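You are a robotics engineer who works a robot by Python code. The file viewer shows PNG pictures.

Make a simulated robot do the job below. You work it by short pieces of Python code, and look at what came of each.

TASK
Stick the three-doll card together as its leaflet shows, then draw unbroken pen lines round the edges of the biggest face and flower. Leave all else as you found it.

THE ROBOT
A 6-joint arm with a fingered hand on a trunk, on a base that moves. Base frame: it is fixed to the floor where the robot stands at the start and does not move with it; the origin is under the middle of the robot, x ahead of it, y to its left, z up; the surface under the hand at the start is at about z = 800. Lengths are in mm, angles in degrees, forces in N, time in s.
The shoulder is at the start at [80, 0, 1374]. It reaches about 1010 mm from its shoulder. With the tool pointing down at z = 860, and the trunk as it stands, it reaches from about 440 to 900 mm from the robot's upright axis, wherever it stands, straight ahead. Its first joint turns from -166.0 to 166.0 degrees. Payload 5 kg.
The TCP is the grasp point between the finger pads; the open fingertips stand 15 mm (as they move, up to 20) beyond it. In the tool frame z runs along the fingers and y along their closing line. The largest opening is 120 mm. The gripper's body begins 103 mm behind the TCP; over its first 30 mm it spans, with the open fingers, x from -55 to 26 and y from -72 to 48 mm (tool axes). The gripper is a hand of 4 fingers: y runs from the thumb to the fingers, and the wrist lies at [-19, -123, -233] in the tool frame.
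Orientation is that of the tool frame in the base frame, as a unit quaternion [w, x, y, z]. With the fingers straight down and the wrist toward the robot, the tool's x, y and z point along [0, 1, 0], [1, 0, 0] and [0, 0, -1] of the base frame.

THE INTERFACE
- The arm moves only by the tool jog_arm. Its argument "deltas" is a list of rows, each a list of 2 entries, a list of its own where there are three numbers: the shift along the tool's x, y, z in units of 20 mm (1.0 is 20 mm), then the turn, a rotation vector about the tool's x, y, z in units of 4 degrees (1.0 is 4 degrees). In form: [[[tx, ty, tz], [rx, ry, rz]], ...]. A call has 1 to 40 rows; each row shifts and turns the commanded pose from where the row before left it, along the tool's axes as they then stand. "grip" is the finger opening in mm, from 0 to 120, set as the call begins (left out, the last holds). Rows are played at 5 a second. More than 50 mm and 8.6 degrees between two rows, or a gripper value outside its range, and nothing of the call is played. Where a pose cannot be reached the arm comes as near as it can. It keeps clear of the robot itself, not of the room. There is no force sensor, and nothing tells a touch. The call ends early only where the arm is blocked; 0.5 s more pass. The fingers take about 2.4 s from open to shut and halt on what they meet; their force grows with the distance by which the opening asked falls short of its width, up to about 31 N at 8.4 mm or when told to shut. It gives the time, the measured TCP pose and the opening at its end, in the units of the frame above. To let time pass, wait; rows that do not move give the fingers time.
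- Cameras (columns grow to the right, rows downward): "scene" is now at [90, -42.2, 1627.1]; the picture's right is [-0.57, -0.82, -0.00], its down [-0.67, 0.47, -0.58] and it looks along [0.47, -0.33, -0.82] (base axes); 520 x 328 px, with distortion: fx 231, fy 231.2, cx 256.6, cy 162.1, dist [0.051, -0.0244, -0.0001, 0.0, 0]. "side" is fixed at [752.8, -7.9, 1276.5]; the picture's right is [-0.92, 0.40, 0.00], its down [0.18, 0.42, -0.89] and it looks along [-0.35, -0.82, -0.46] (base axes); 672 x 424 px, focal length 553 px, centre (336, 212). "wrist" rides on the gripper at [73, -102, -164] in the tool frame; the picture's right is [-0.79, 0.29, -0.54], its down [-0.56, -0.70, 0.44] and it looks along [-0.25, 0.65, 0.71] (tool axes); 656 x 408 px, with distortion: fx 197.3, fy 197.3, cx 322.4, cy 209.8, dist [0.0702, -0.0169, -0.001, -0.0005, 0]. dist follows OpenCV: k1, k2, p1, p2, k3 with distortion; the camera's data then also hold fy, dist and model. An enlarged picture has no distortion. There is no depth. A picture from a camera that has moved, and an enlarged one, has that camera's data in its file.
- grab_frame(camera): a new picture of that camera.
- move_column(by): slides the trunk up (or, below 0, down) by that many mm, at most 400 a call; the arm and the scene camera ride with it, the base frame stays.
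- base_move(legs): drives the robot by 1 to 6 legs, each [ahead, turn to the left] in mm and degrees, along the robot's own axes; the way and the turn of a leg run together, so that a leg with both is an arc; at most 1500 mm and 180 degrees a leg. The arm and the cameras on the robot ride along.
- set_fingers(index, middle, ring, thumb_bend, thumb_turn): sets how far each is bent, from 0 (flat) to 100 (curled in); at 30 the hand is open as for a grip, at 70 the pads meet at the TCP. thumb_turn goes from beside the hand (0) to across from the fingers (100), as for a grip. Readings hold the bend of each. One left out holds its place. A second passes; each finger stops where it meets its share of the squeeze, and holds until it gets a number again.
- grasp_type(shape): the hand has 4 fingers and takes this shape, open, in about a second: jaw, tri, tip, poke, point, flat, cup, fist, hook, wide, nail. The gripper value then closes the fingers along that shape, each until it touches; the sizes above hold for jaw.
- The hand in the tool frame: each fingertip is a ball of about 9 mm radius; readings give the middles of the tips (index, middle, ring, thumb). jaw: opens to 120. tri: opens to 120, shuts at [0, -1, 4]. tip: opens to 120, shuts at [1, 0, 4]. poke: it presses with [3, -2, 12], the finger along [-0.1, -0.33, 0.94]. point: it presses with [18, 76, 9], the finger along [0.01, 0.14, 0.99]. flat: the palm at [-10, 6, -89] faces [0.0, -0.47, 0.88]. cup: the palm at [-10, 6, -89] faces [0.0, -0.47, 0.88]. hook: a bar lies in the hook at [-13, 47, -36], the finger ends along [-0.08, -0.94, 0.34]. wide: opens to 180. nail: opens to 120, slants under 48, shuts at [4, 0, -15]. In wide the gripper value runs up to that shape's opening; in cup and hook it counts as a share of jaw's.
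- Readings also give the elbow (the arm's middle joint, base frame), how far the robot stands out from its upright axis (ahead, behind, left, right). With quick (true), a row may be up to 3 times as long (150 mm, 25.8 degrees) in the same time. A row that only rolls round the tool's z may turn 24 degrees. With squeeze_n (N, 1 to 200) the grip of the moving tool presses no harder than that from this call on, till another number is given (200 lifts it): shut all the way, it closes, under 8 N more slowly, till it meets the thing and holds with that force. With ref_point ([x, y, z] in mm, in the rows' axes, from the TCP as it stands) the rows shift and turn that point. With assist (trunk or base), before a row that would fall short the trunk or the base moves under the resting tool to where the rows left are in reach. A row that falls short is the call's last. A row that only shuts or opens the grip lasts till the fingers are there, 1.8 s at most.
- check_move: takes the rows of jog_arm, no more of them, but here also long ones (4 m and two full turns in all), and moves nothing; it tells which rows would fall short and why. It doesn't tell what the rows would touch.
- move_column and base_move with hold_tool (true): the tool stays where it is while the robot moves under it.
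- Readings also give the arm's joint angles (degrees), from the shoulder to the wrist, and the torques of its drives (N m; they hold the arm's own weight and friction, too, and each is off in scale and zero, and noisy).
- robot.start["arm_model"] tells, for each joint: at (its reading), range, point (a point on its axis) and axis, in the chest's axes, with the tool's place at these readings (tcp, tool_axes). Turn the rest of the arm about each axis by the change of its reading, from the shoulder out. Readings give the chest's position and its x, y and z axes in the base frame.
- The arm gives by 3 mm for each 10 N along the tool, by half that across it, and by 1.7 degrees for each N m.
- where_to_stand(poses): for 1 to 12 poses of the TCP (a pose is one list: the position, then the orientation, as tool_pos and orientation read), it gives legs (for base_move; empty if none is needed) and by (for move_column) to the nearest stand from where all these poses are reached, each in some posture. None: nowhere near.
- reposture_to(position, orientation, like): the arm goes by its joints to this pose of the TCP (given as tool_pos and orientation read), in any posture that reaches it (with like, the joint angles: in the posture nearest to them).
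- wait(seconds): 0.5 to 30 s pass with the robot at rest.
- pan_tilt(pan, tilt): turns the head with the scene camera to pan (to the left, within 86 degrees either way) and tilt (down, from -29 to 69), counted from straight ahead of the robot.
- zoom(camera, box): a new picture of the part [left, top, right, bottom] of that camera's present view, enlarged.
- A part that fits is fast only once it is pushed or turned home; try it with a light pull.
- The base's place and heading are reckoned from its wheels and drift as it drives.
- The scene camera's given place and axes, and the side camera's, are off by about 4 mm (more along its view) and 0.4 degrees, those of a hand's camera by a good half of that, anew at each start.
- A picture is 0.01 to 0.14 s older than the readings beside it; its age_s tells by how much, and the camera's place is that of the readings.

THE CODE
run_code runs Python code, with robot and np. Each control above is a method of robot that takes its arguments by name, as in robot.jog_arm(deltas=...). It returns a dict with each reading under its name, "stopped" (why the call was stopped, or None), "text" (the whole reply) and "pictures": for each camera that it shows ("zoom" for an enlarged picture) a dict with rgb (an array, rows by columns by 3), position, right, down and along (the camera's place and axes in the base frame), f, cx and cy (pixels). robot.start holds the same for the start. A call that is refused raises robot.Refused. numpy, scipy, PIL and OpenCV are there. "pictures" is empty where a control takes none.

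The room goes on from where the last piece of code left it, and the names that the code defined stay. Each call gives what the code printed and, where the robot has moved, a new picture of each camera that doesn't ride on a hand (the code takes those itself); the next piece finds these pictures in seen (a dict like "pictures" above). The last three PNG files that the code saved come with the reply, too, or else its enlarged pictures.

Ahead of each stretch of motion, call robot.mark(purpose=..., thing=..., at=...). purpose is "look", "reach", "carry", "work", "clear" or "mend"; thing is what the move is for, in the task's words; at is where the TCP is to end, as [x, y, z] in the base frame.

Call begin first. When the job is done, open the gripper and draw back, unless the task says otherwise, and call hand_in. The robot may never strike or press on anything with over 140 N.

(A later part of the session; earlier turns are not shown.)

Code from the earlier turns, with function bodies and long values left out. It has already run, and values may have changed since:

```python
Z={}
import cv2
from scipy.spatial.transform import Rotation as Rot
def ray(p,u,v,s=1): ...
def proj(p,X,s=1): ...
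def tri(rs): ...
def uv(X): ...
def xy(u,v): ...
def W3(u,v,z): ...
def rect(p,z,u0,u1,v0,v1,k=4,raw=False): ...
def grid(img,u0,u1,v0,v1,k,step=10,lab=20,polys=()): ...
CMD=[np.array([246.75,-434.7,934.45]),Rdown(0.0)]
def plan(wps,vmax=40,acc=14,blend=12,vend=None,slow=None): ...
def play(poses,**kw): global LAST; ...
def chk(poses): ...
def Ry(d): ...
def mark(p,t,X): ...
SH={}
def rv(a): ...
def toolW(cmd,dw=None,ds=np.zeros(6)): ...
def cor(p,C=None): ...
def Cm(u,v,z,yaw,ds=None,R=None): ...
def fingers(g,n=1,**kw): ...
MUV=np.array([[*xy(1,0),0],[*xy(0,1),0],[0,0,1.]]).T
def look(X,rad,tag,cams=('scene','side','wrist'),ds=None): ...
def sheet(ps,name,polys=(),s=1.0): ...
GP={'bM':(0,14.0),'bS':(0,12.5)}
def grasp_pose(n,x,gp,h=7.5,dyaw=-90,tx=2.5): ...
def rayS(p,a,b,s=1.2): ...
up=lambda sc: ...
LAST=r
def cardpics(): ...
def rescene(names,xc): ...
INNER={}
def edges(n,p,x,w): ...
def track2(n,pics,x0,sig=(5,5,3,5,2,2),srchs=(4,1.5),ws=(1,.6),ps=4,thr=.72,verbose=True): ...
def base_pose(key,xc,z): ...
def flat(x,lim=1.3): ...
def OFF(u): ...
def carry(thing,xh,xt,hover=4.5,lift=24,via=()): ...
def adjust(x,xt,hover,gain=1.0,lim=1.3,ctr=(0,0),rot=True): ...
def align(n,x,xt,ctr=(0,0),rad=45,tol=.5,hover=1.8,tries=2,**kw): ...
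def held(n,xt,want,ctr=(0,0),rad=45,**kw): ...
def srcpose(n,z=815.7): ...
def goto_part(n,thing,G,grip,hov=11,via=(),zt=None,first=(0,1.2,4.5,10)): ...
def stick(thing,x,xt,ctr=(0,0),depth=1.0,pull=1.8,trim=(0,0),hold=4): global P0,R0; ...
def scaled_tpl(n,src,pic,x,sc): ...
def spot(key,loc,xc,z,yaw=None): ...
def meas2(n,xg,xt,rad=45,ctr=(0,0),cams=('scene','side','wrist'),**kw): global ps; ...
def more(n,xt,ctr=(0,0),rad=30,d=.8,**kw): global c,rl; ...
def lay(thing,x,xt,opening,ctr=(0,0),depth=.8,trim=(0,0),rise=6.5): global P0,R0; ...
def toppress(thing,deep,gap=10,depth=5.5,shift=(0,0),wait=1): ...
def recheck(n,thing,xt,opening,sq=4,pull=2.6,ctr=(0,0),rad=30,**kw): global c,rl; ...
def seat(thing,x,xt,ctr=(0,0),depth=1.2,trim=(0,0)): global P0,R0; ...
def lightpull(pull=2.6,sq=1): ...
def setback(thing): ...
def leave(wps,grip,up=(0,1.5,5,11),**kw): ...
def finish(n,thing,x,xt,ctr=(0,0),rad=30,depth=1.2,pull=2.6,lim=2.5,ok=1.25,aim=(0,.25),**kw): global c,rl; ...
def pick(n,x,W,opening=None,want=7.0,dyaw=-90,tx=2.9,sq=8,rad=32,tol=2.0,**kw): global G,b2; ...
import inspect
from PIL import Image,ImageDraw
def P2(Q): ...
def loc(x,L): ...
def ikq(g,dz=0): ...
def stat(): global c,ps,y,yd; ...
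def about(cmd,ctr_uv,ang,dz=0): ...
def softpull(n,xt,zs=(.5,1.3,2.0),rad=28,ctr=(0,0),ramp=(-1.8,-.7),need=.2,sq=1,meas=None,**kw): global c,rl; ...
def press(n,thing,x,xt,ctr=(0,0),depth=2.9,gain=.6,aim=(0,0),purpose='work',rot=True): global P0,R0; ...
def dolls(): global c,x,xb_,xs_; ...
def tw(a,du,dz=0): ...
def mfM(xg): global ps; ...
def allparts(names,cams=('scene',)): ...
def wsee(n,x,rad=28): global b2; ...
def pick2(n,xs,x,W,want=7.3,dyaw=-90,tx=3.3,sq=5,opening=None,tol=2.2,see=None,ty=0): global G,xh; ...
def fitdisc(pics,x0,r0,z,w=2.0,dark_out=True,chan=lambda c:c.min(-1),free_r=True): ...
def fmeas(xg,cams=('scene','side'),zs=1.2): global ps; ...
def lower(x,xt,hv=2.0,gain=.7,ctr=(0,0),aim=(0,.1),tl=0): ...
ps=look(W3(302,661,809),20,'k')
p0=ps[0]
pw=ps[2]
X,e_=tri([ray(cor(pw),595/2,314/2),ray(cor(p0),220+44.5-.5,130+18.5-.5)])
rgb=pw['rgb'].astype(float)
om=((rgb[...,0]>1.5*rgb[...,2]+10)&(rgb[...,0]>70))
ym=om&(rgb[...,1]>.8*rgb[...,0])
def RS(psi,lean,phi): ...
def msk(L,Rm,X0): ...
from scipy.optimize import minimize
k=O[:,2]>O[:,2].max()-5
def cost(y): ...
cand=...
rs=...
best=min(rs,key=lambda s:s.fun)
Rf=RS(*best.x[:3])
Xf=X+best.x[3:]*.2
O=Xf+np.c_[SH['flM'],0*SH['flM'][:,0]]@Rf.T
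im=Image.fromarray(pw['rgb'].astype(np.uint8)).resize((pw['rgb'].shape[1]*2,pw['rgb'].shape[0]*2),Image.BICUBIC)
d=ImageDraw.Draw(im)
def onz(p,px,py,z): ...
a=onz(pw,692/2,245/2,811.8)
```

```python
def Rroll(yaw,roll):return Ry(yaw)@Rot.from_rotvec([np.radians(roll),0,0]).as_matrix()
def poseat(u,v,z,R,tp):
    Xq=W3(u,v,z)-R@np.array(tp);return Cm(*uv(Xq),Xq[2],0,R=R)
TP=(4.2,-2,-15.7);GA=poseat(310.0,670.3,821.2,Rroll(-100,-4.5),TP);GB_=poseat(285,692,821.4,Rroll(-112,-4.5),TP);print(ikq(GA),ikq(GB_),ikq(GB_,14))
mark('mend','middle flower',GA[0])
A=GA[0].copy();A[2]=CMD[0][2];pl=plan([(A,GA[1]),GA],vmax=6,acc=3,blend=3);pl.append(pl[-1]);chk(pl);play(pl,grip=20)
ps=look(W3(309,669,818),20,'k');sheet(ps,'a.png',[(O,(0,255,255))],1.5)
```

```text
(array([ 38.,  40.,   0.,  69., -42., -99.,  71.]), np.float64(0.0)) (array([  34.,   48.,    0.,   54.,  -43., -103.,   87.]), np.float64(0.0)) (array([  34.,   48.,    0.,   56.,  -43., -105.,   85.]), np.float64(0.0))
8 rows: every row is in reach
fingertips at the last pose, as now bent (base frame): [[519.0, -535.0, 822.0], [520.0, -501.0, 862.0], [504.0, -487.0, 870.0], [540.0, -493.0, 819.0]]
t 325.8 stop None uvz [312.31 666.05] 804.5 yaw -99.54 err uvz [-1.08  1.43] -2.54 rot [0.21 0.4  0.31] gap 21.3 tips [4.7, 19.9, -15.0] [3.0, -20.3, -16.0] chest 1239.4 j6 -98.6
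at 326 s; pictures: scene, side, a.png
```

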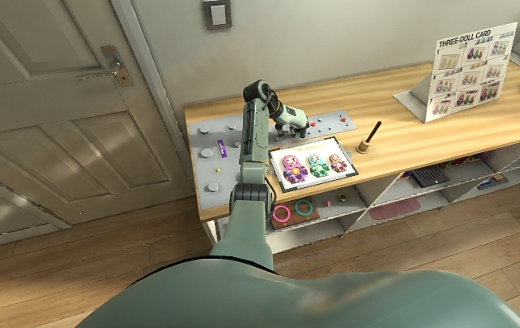

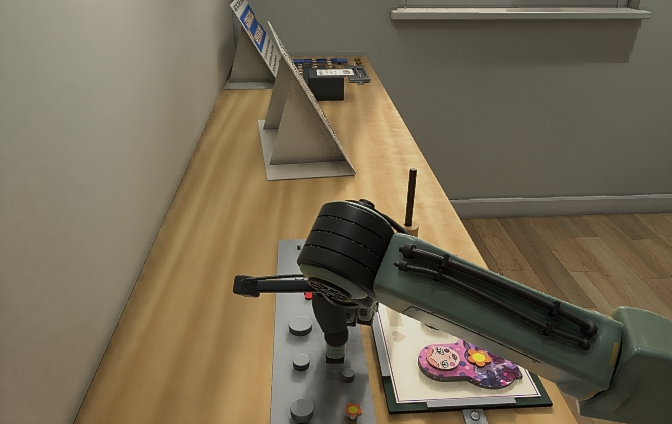

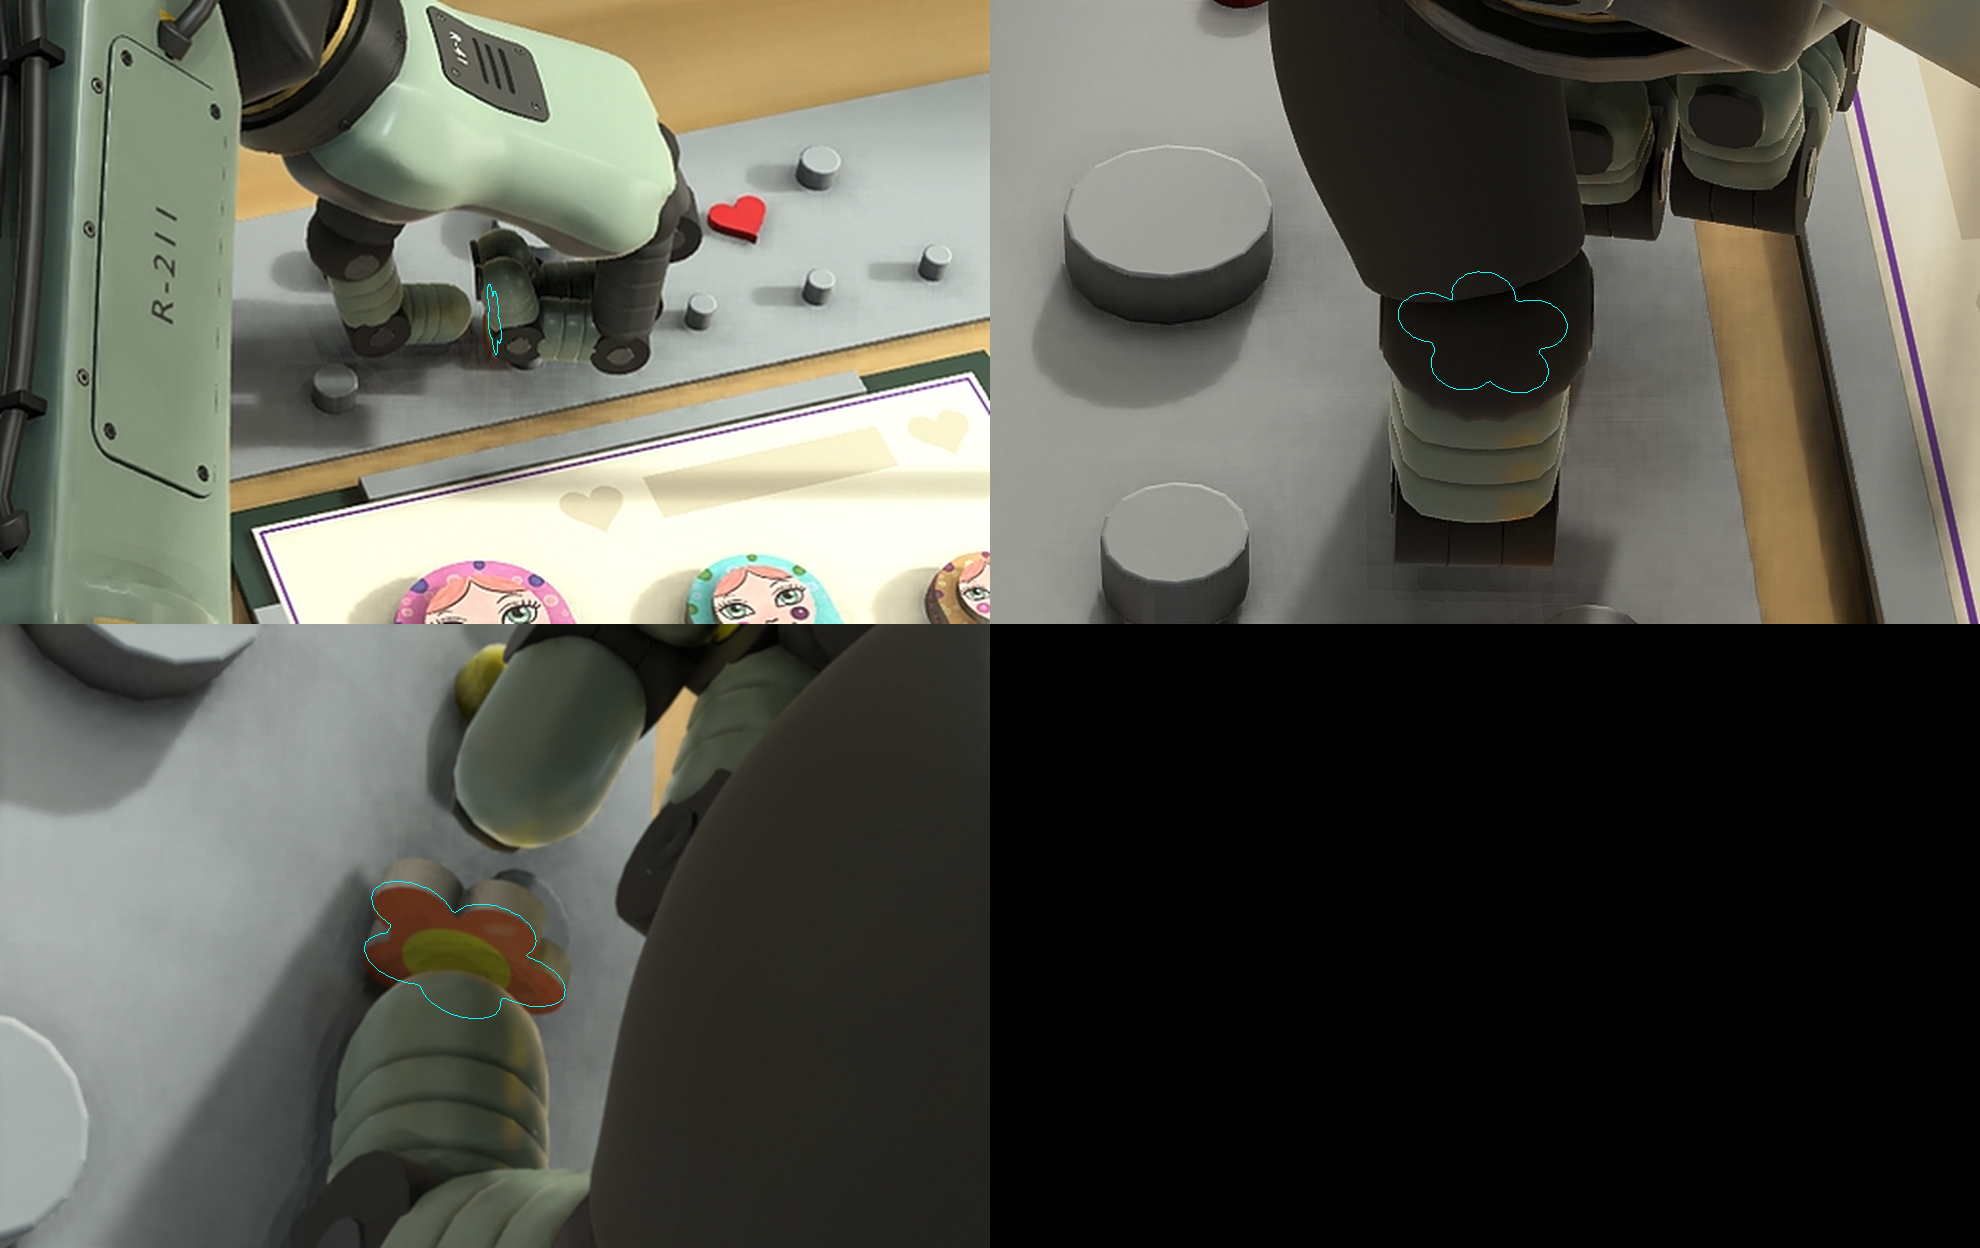

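```python
r=fingers(1.5,squeeze_n=4);print(r['joint torques'])
ps=look(W3(309,669,818),20,'k');sheet(ps,'a.png',[(O,(0,255,255))],1.5)
```

```text
t 327.5 stop None uvz [312.22 666.02] 804.7 yaw -99.54 err uvz [-1.17  1.39] -2.34 rot [0.21 0.4  0.31] gap 0.0 tips [6.3, 6.7, -13.4] [3.2, -13.5, -17.2] chest 1239.4 j6 -98.6
[0.11, 34.0, -0.15, 10.1, -1.75, 0.31, -0.01]
at 328 s; pictures: scene, side, a.png
```

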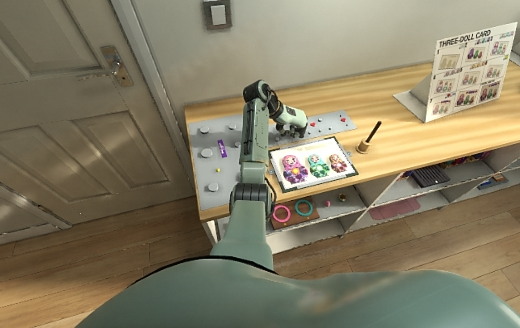

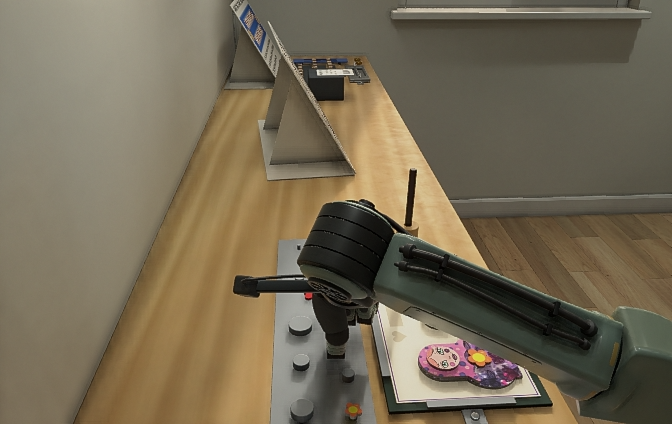

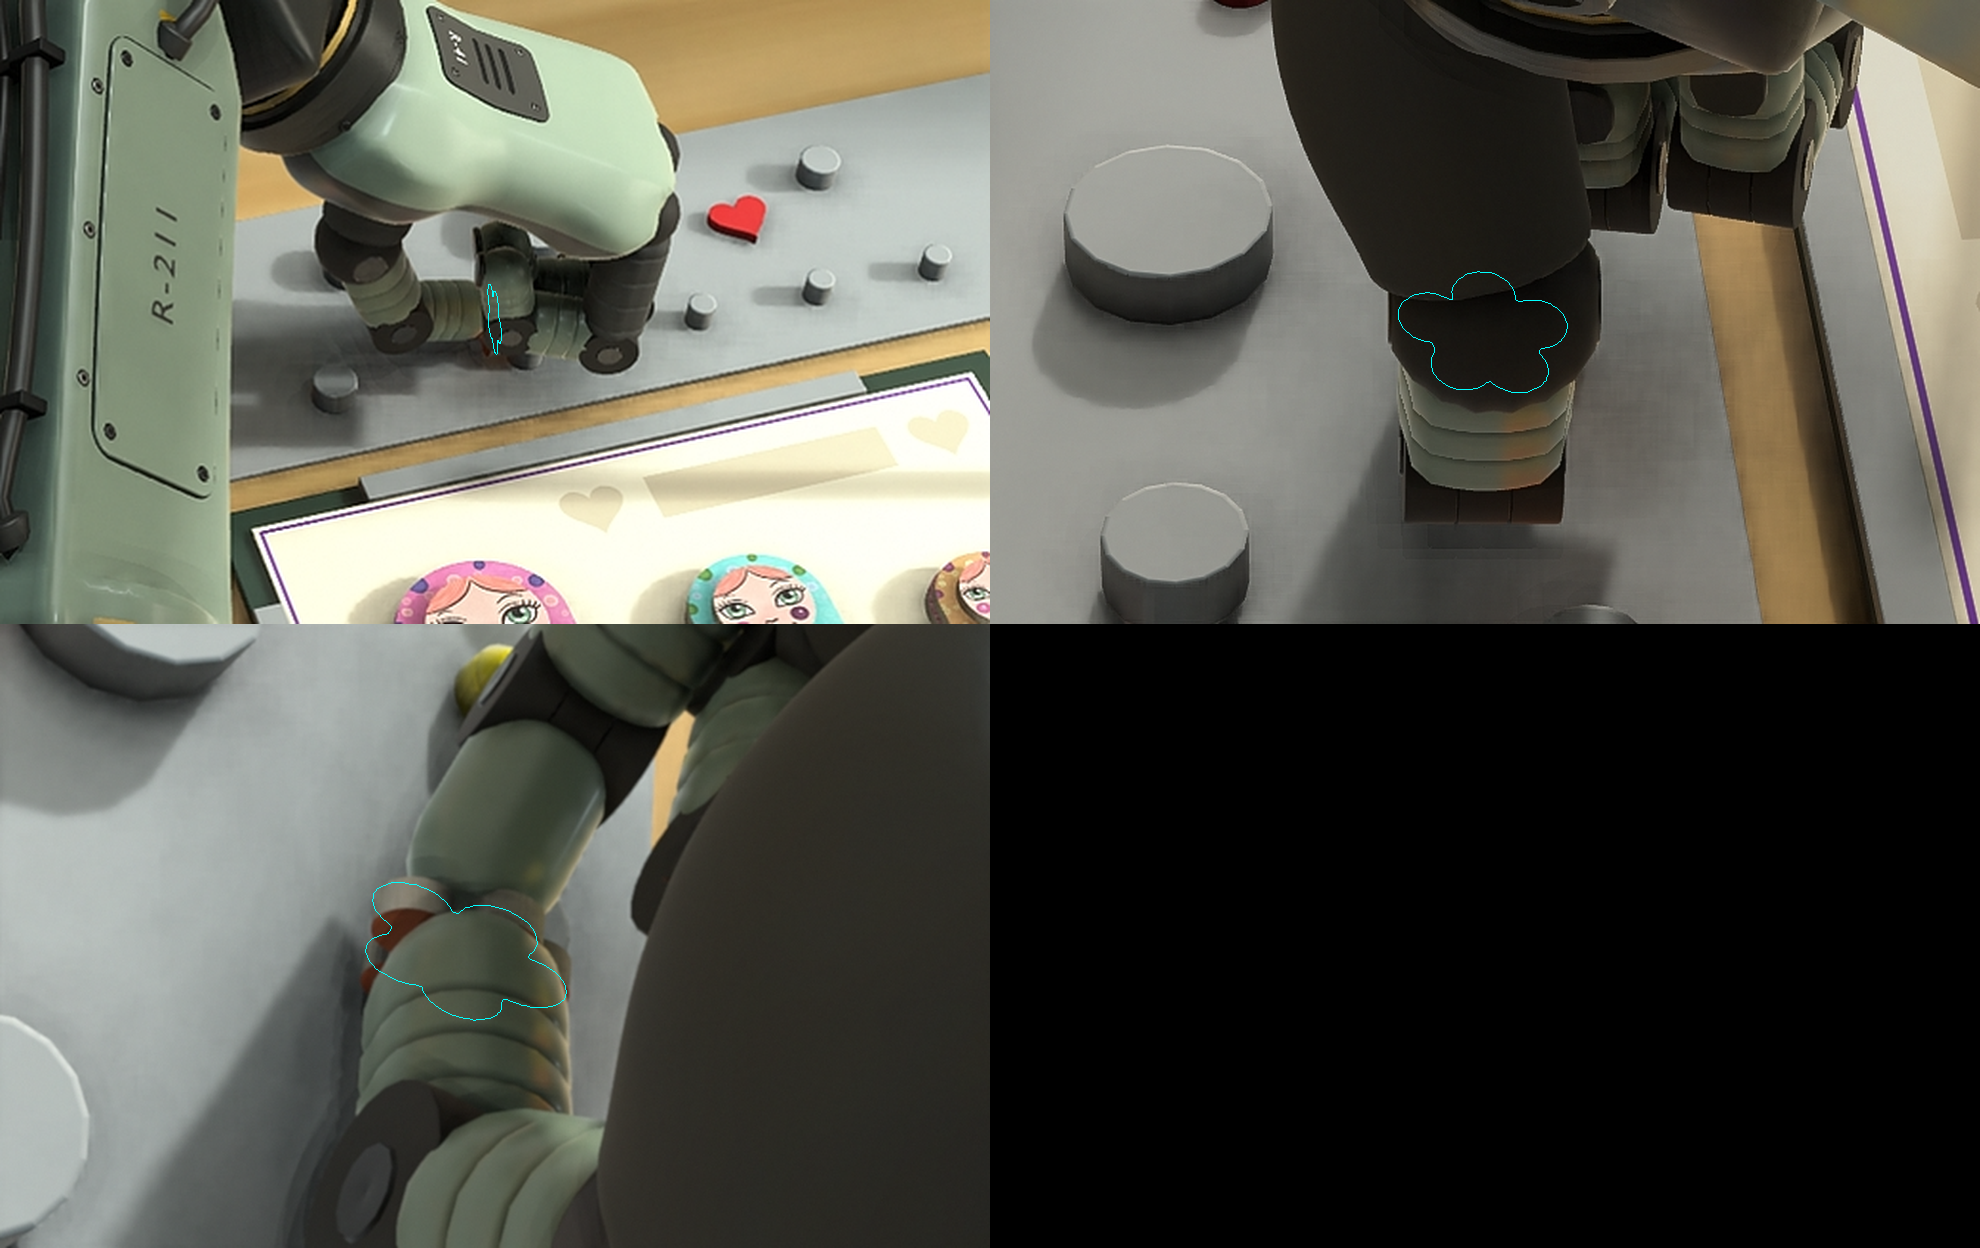

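```python
pb=ps[2];P=CMD[0].copy();R=CMD[1];play([(P+[0,0,d],R) for d in(1,3,5,5)])
ps=look(W3(309,669,823),20,'k');sheet(ps+[pb],'a.png',[],1.5)
```

```text
t 328.5 stop None uvz [312.08 666.4 ] 809.0 yaw -99.54 err uvz [-1.31  1.77] -3.04 rot [0.21 0.4  0.31] gap 0.0 tips [6.3, 6.7, -13.4] [3.2, -13.5, -17.2] chest 1239.4 j6 -99.1
at 329 s; pictures: scene, side, a.png
```

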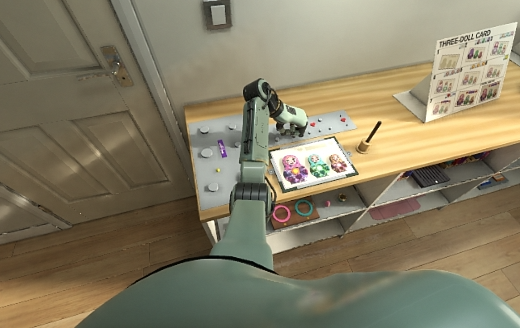

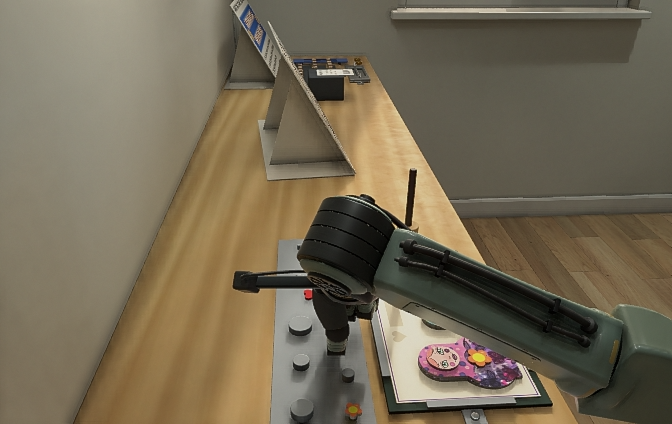

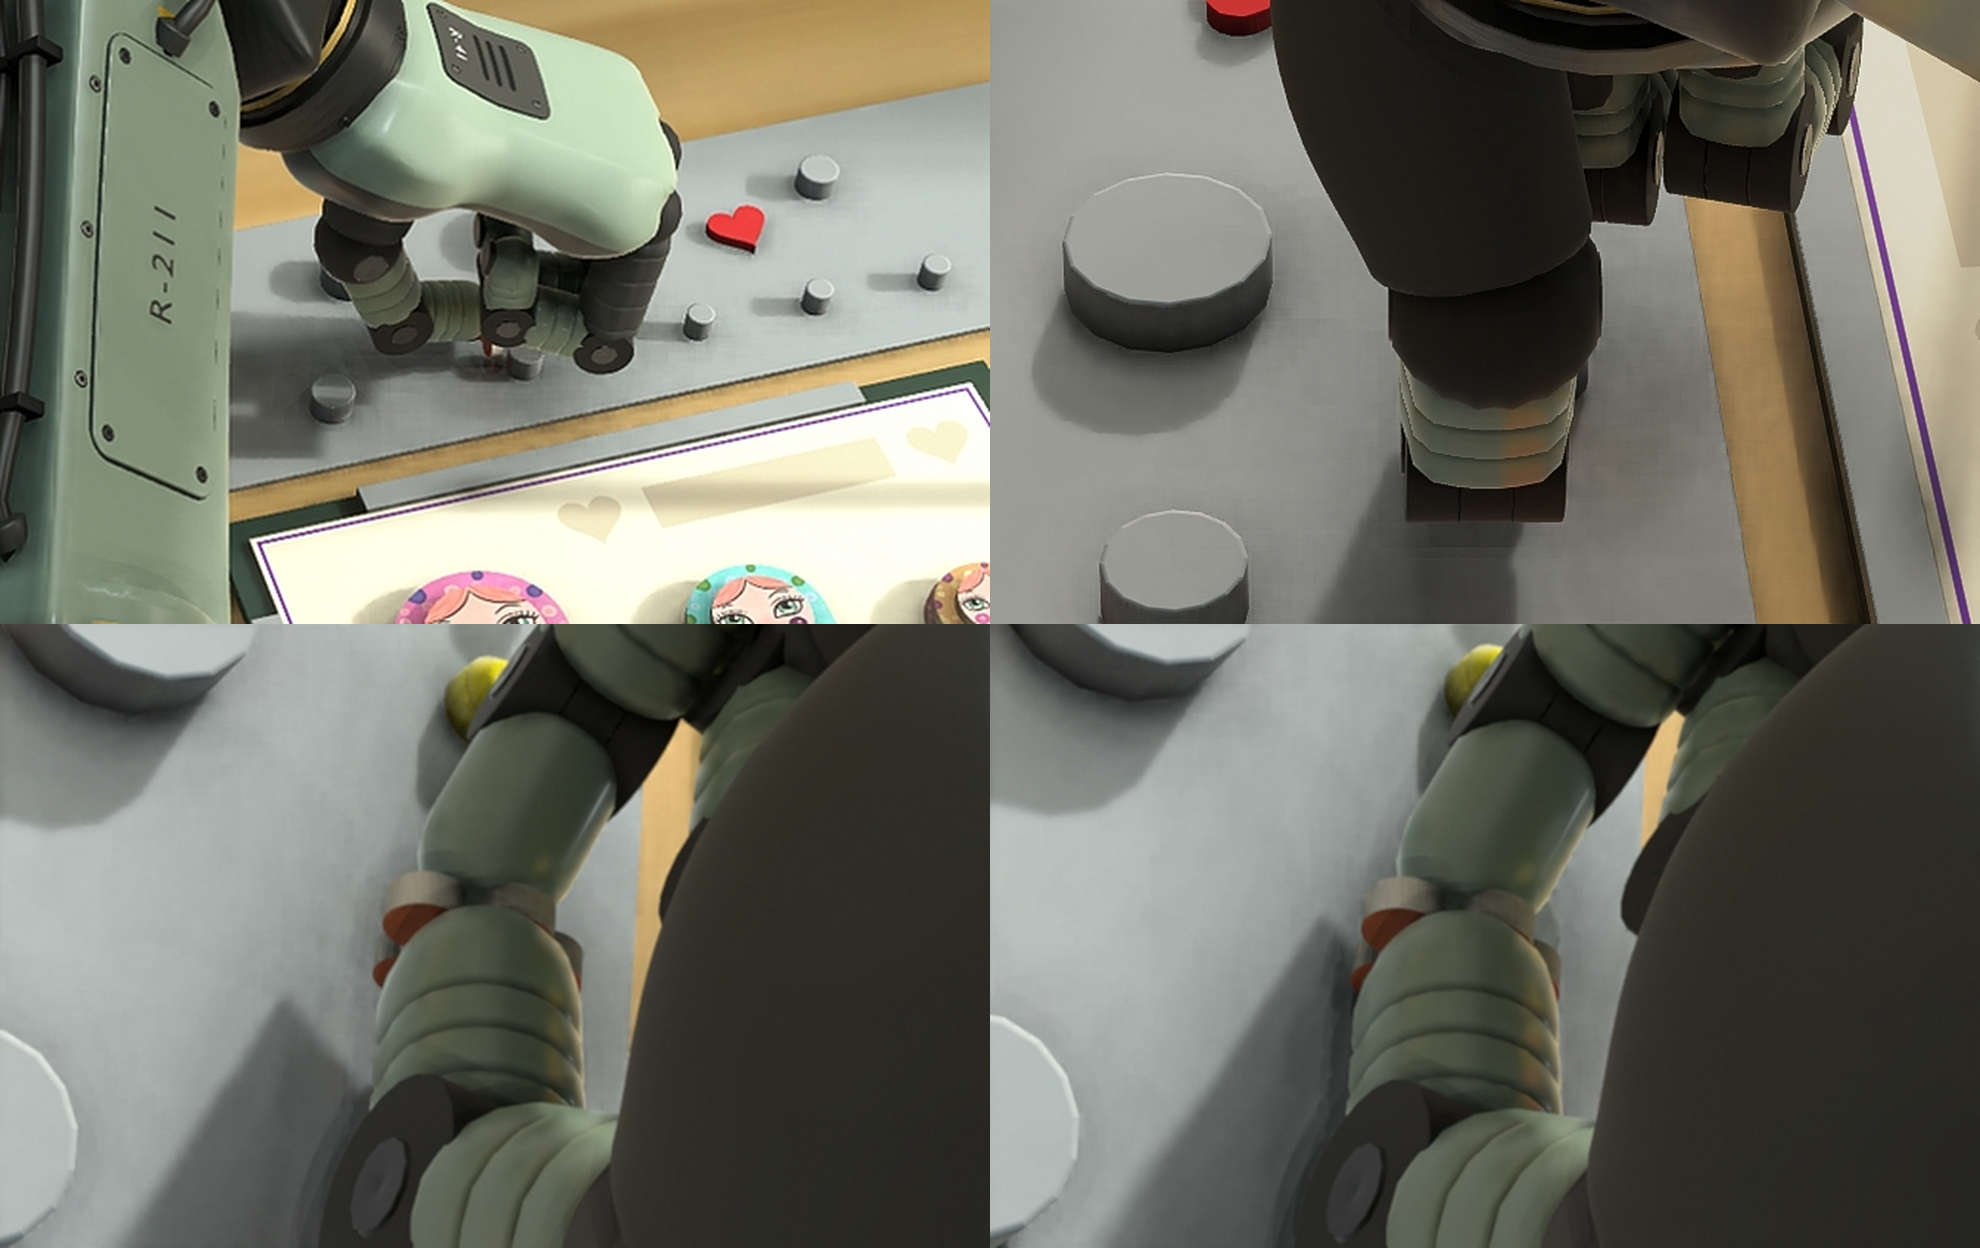

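```python
TP2=np.array((4.7,-3.4,-15.3));Tq=toolW(GA);zq=(Tq[0]+Tq[1]@TP2)[2];print(zq)
GB_=poseat(288.5,690.5,zq-.1,Rroll(-112,14),TP2);print(ikq(GB_),ikq(GB_,14))
mark('mend','middle flower',GB_[0])
pl=plan([(CMD[0]+[0,0,8],CMD[1]),(GB_[0]+[0,0,12],GB_[1]),GB_],vmax=14,acc=5,blend=4,slow=(4,2.5));pl.append(pl[-1]);chk(pl)
```

```text
820.6913903324877
(array([  41.,   48.,    0.,   60.,  -24., -106.,   83.]), np.float64(0.0)) (array([  41.,   48.,    0.,   61.,  -24., -108.,   82.]), np.float64(0.0))
10 rows: every row is in reach
fingertips at the last pose, as now bent (base frame): [[552.0, -508.0, 817.0], [538.0, -498.0, 869.0], [521.0, -484.0, 878.0], [562.0, -492.0, 824.0]]
at 329 s; pictures: scene, side
```

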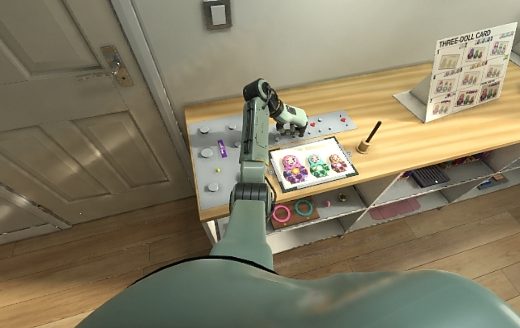

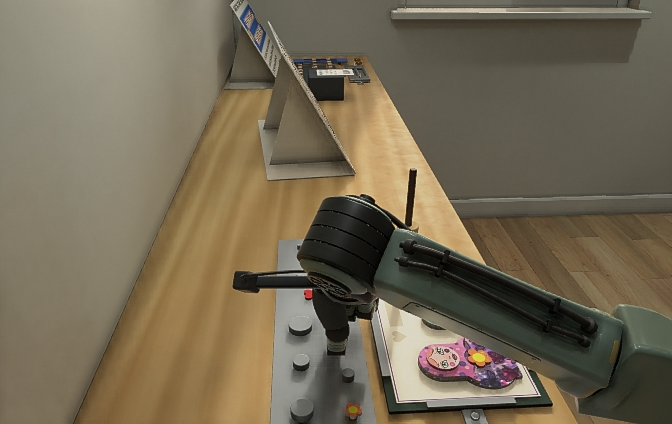

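```python
play(pl)
ps=look(W3(287,691,814),20,'k');sheet(ps,'a.png',[],1.5);print(LAST['joint torques'])
```

```text
t 330.8 stop None uvz [285.92 685.74] 804.6 yaw -111.85 err uvz [-1.35  0.48] -1.6 rot [-0.04  0.34  0.04] gap 0.0 tips [6.3, 6.7, -13.4] [3.2, -13.5, -17.2] chest 1239.4 j6 -105.9
[0.18, 36.07, -0.6, 10.12, -1.08, -0.09, -0.01]
at 331 s; pictures: scene, side, a.png
```

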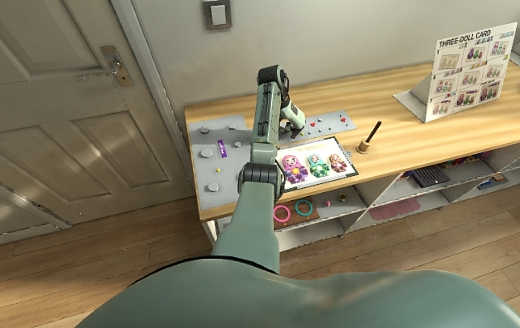

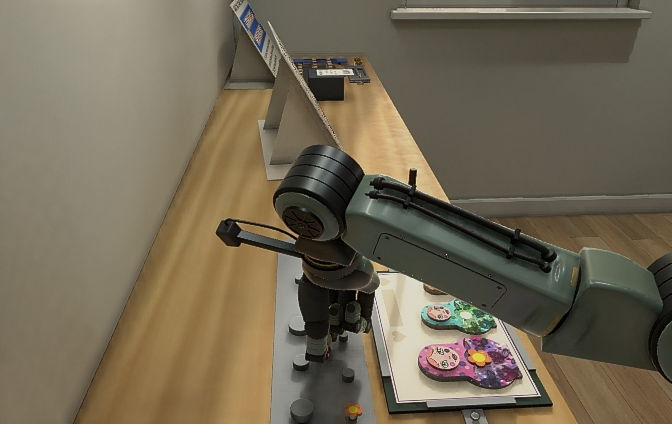

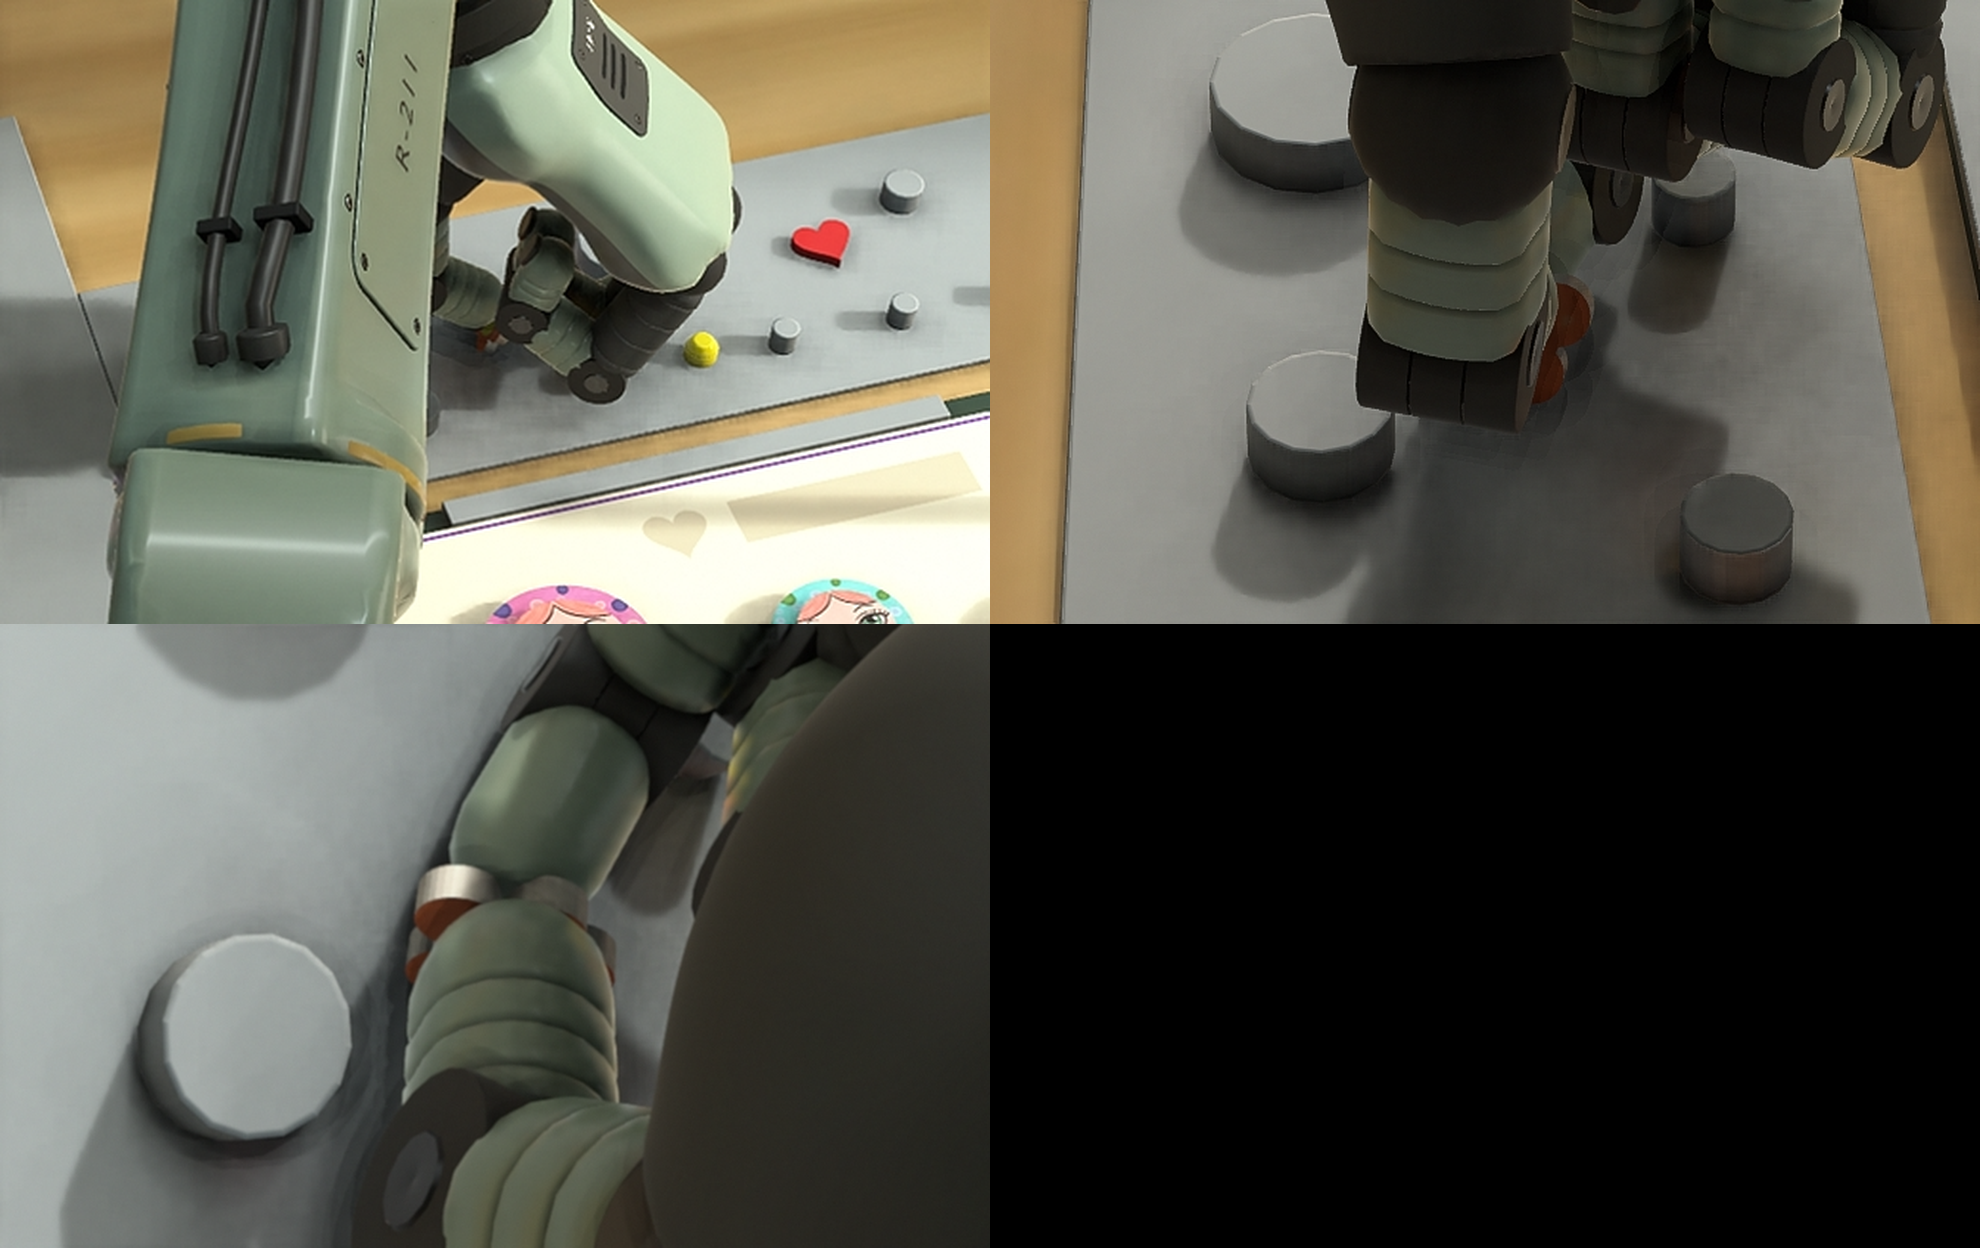

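```python
e=np.r_[xy(np.cos(np.radians(-22)),np.sin(np.radians(-22))),0];P=CMD[0].copy();R=CMD[1]
Gh=grasp_pose('flM',np.array([297,687,806.6,22,0,0]),GP['flM'],h=7.7,dyaw=-102,tx=3.3)
pl=[(P+e*a+[0,0,d],R) for a,d in((1.5,0),(4,.3),(7,1.2),(10,3.5),(12,8),(13,14))];sv=list(CMD);CMD[:]=pl[-1];pl2=plan([(Gh[0]+[0,0,24],Gh[1])],vmax=16,acc=8);CMD[:]=sv
pl+=pl2+[pl2[-1]];chk(pl);play(pl,grip=14,squeeze_n=8)
ps=look(W3(297,687,806),22,'k');sheet(ps,'a.png',[],1.5)
```

```text
14 rows: every row is in reach
fingertips at the last pose, as now bent (base frame): [[553.0, -513.0, 837.0], [537.0, -500.0, 888.0], [516.0, -495.0, 897.0], [553.0, -494.0, 840.0]]
t 333.9 stop None uvz [296.24 685.01] 823.3 yaw -79.42 err uvz [-2.07  2.59] -1.31 rot [0.01 0.26 0.46] gap 15.0 tips [4.6, 15.8, -15.5] [2.5, -17.8, -17.0] chest 1239.4 j6 -94.3
at 334 s; pictures: scene, side, a.png
```

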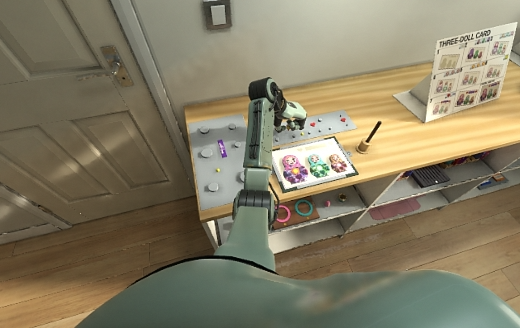

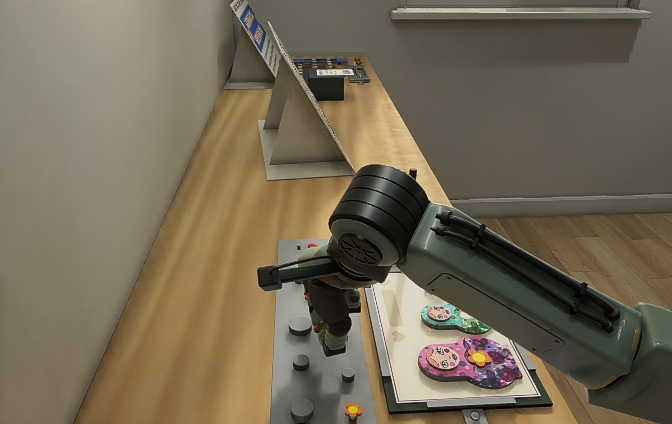

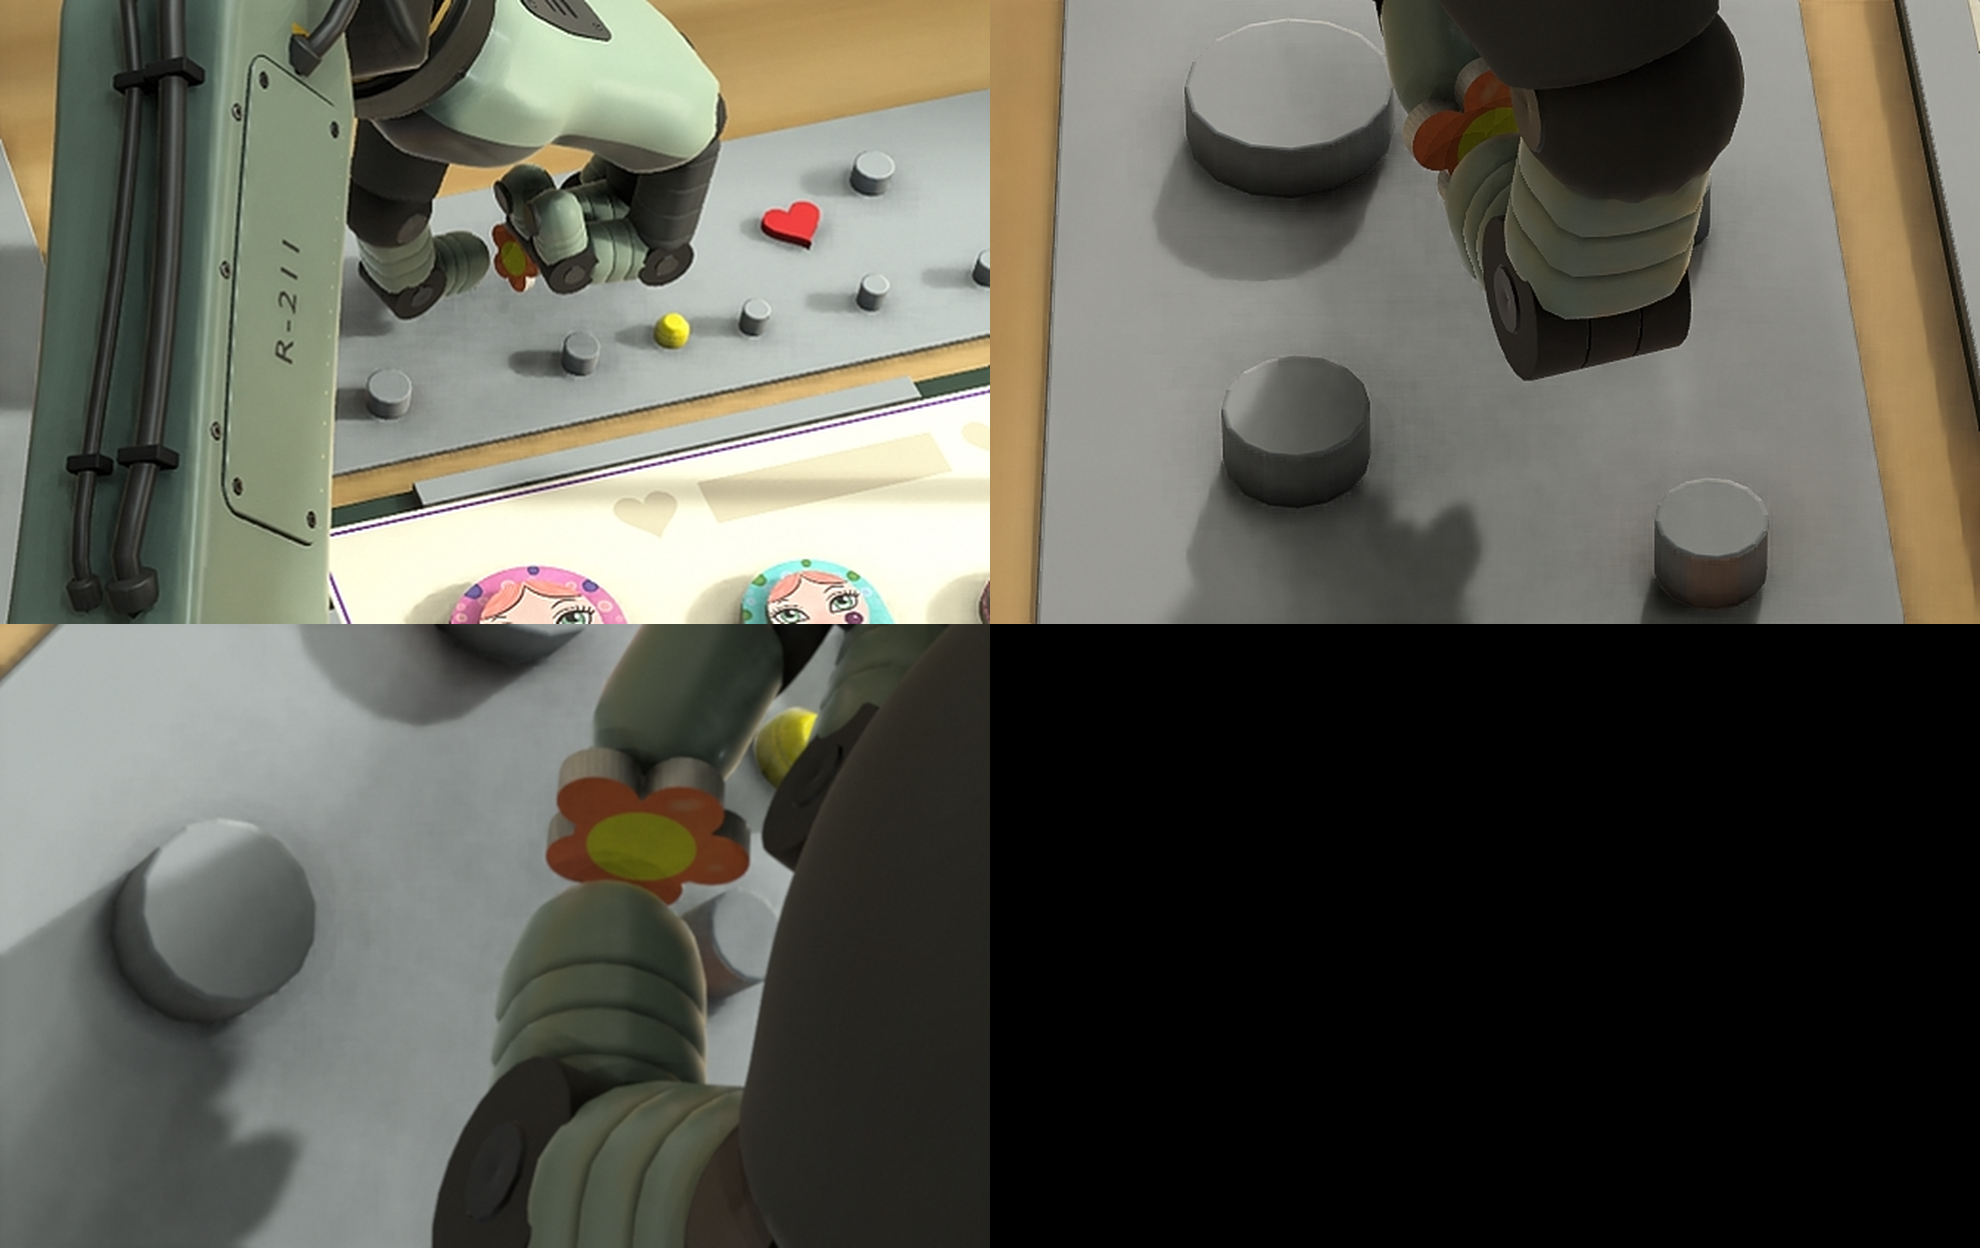

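```python
def flmask(p,box=None):
    rgb=p['rgb'].astype(float);om=((rgb[...,0]>1.6*rgb[...,2]+10)&(rgb[...,0]>55));ym=om&(rgb[...,1]>.8*rgb[...,0])
    if box is not None:
        m=np.zeros_like(om);m[box[1]:box[3],box[0]:box[2]]=1;om&=m;ym&=m
    return om,ym
def mskp(p,L,Rm,X0,box):
    w,h=box[2]-box[0],box[3]-box[1];m=np.zeros((h*4,w*4),np.uint8);cv2.fillPoly(m,[np.round((proj(cor(p),X0+np.c_[L,0*L[:,0]]@Rm.T)-box[:2]+.5)*4-.5).astype(np.int32)],1);return cv2.resize(m.astype(np.float32),(w,h),interpolation=cv2.INTER_AREA)
def fitfl(pw,box,X,starts,wx=.5):
    om,ym=flmask(pw);om=om[box[1]:box[3],box[0]:box[2]];ym=ym[box[1]:box[3],box[0]:box[2]];box=np.array(box)
    def cost(y):
        Rm=RS(*y[:3]);X0=X+y[3:]*.2;return np.abs(mskp(pw,SH['flM'],Rm,X0,box)-om).sum()+np.abs(mskp(pw,INNER['flM'][0],Rm,X0,box)-ym).sum()+wx*np.sum(y[3:]**2)
    rs=[minimize(cost,[*s_,0,0,0],method='Nelder-Mead',options=dict(initial_simplex=np.r_[[np.zeros(6)],np.eye(6)*4]+[*s_,0,0,0],maxfev=700)) for s_ in starts]
    b_=min(rs,key=lambda s:s.fun);print([round(s.fun) for s in rs],om.sum(),b_.x);return RS(*b_.x[:3]),X+b_.x[3:]*.2
pw=ps[2];sw=990/pw['rgb'].shape[1];X,e_=tri([ray(cor(pw),641/sw,(846-624)/sw),ray(cor(ps[0]),513/1.904,258/1.904)]);print(uv(X),X[2],e_)
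Rf,Xf=fitfl(pw,(350,90,505,195),X,[(10,ln,44) for ln in(5,20,30)]+[(25,15,44),(0,15,44)])
O=Xf+np.c_[SH['flM'],0*SH['flM'][:,0]]@Rf.T;Ob=O-4*Rf[:,2];T=toolW(CMD)
low=Ob[np.argsort(Ob[:,2])[0]];print('lowest',uv(low),low[2],'in tool',T[1].T@(low-T[0]),'top in tool',T[1].T@(Ob[Ob[:,2].argmax()]-T[0]),'normal in tool',T[1].T@Rf[:,2])
for nm,sel in(('far',O@T[1][:,0]>np.median(O@T[1][:,0])),('near',O@T[1][:,0]<np.median(O@T[1][:,0]))):
    q=Ob[sel][Ob[sel][:,2].argmin()];print(nm,T[1].T@(q-T[0]))
im=Image.fromarray(pw['rgb'].astype(np.uint8)).resize((pw['rgb'].shape[1]*2,pw['rgb'].shape[0]*2),Image.BICUBIC);d=ImageDraw.Draw(im)
for Q,col in((O,'cyan'),(Ob,'blue')):d.line([tuple(q) for q in (proj(cor(pw),Q)+.5)*2],fill=col)
im.save('fl2.png')
```

```text
[299.42 685.03] 833.7189726659144 [np.float64(0.28107031125355886), np.float64(0.2810703112535133)]
[776, 829, 884, 883, 775] 7506 [19.57  9.25 41.46 -0.81 -2.46 -0.29]
lowest [303.52 681.74] 822.7406871143984 in tool [-2.74  5.66  0.56] top in tool [  1.85   8.58 -21.78] normal in tool [-0.16 -0.97 -0.16]
far [5.17 4.36 0.39]
near [-2.74  5.66  0.56]
at 334 s; pictures: fl2.png
```

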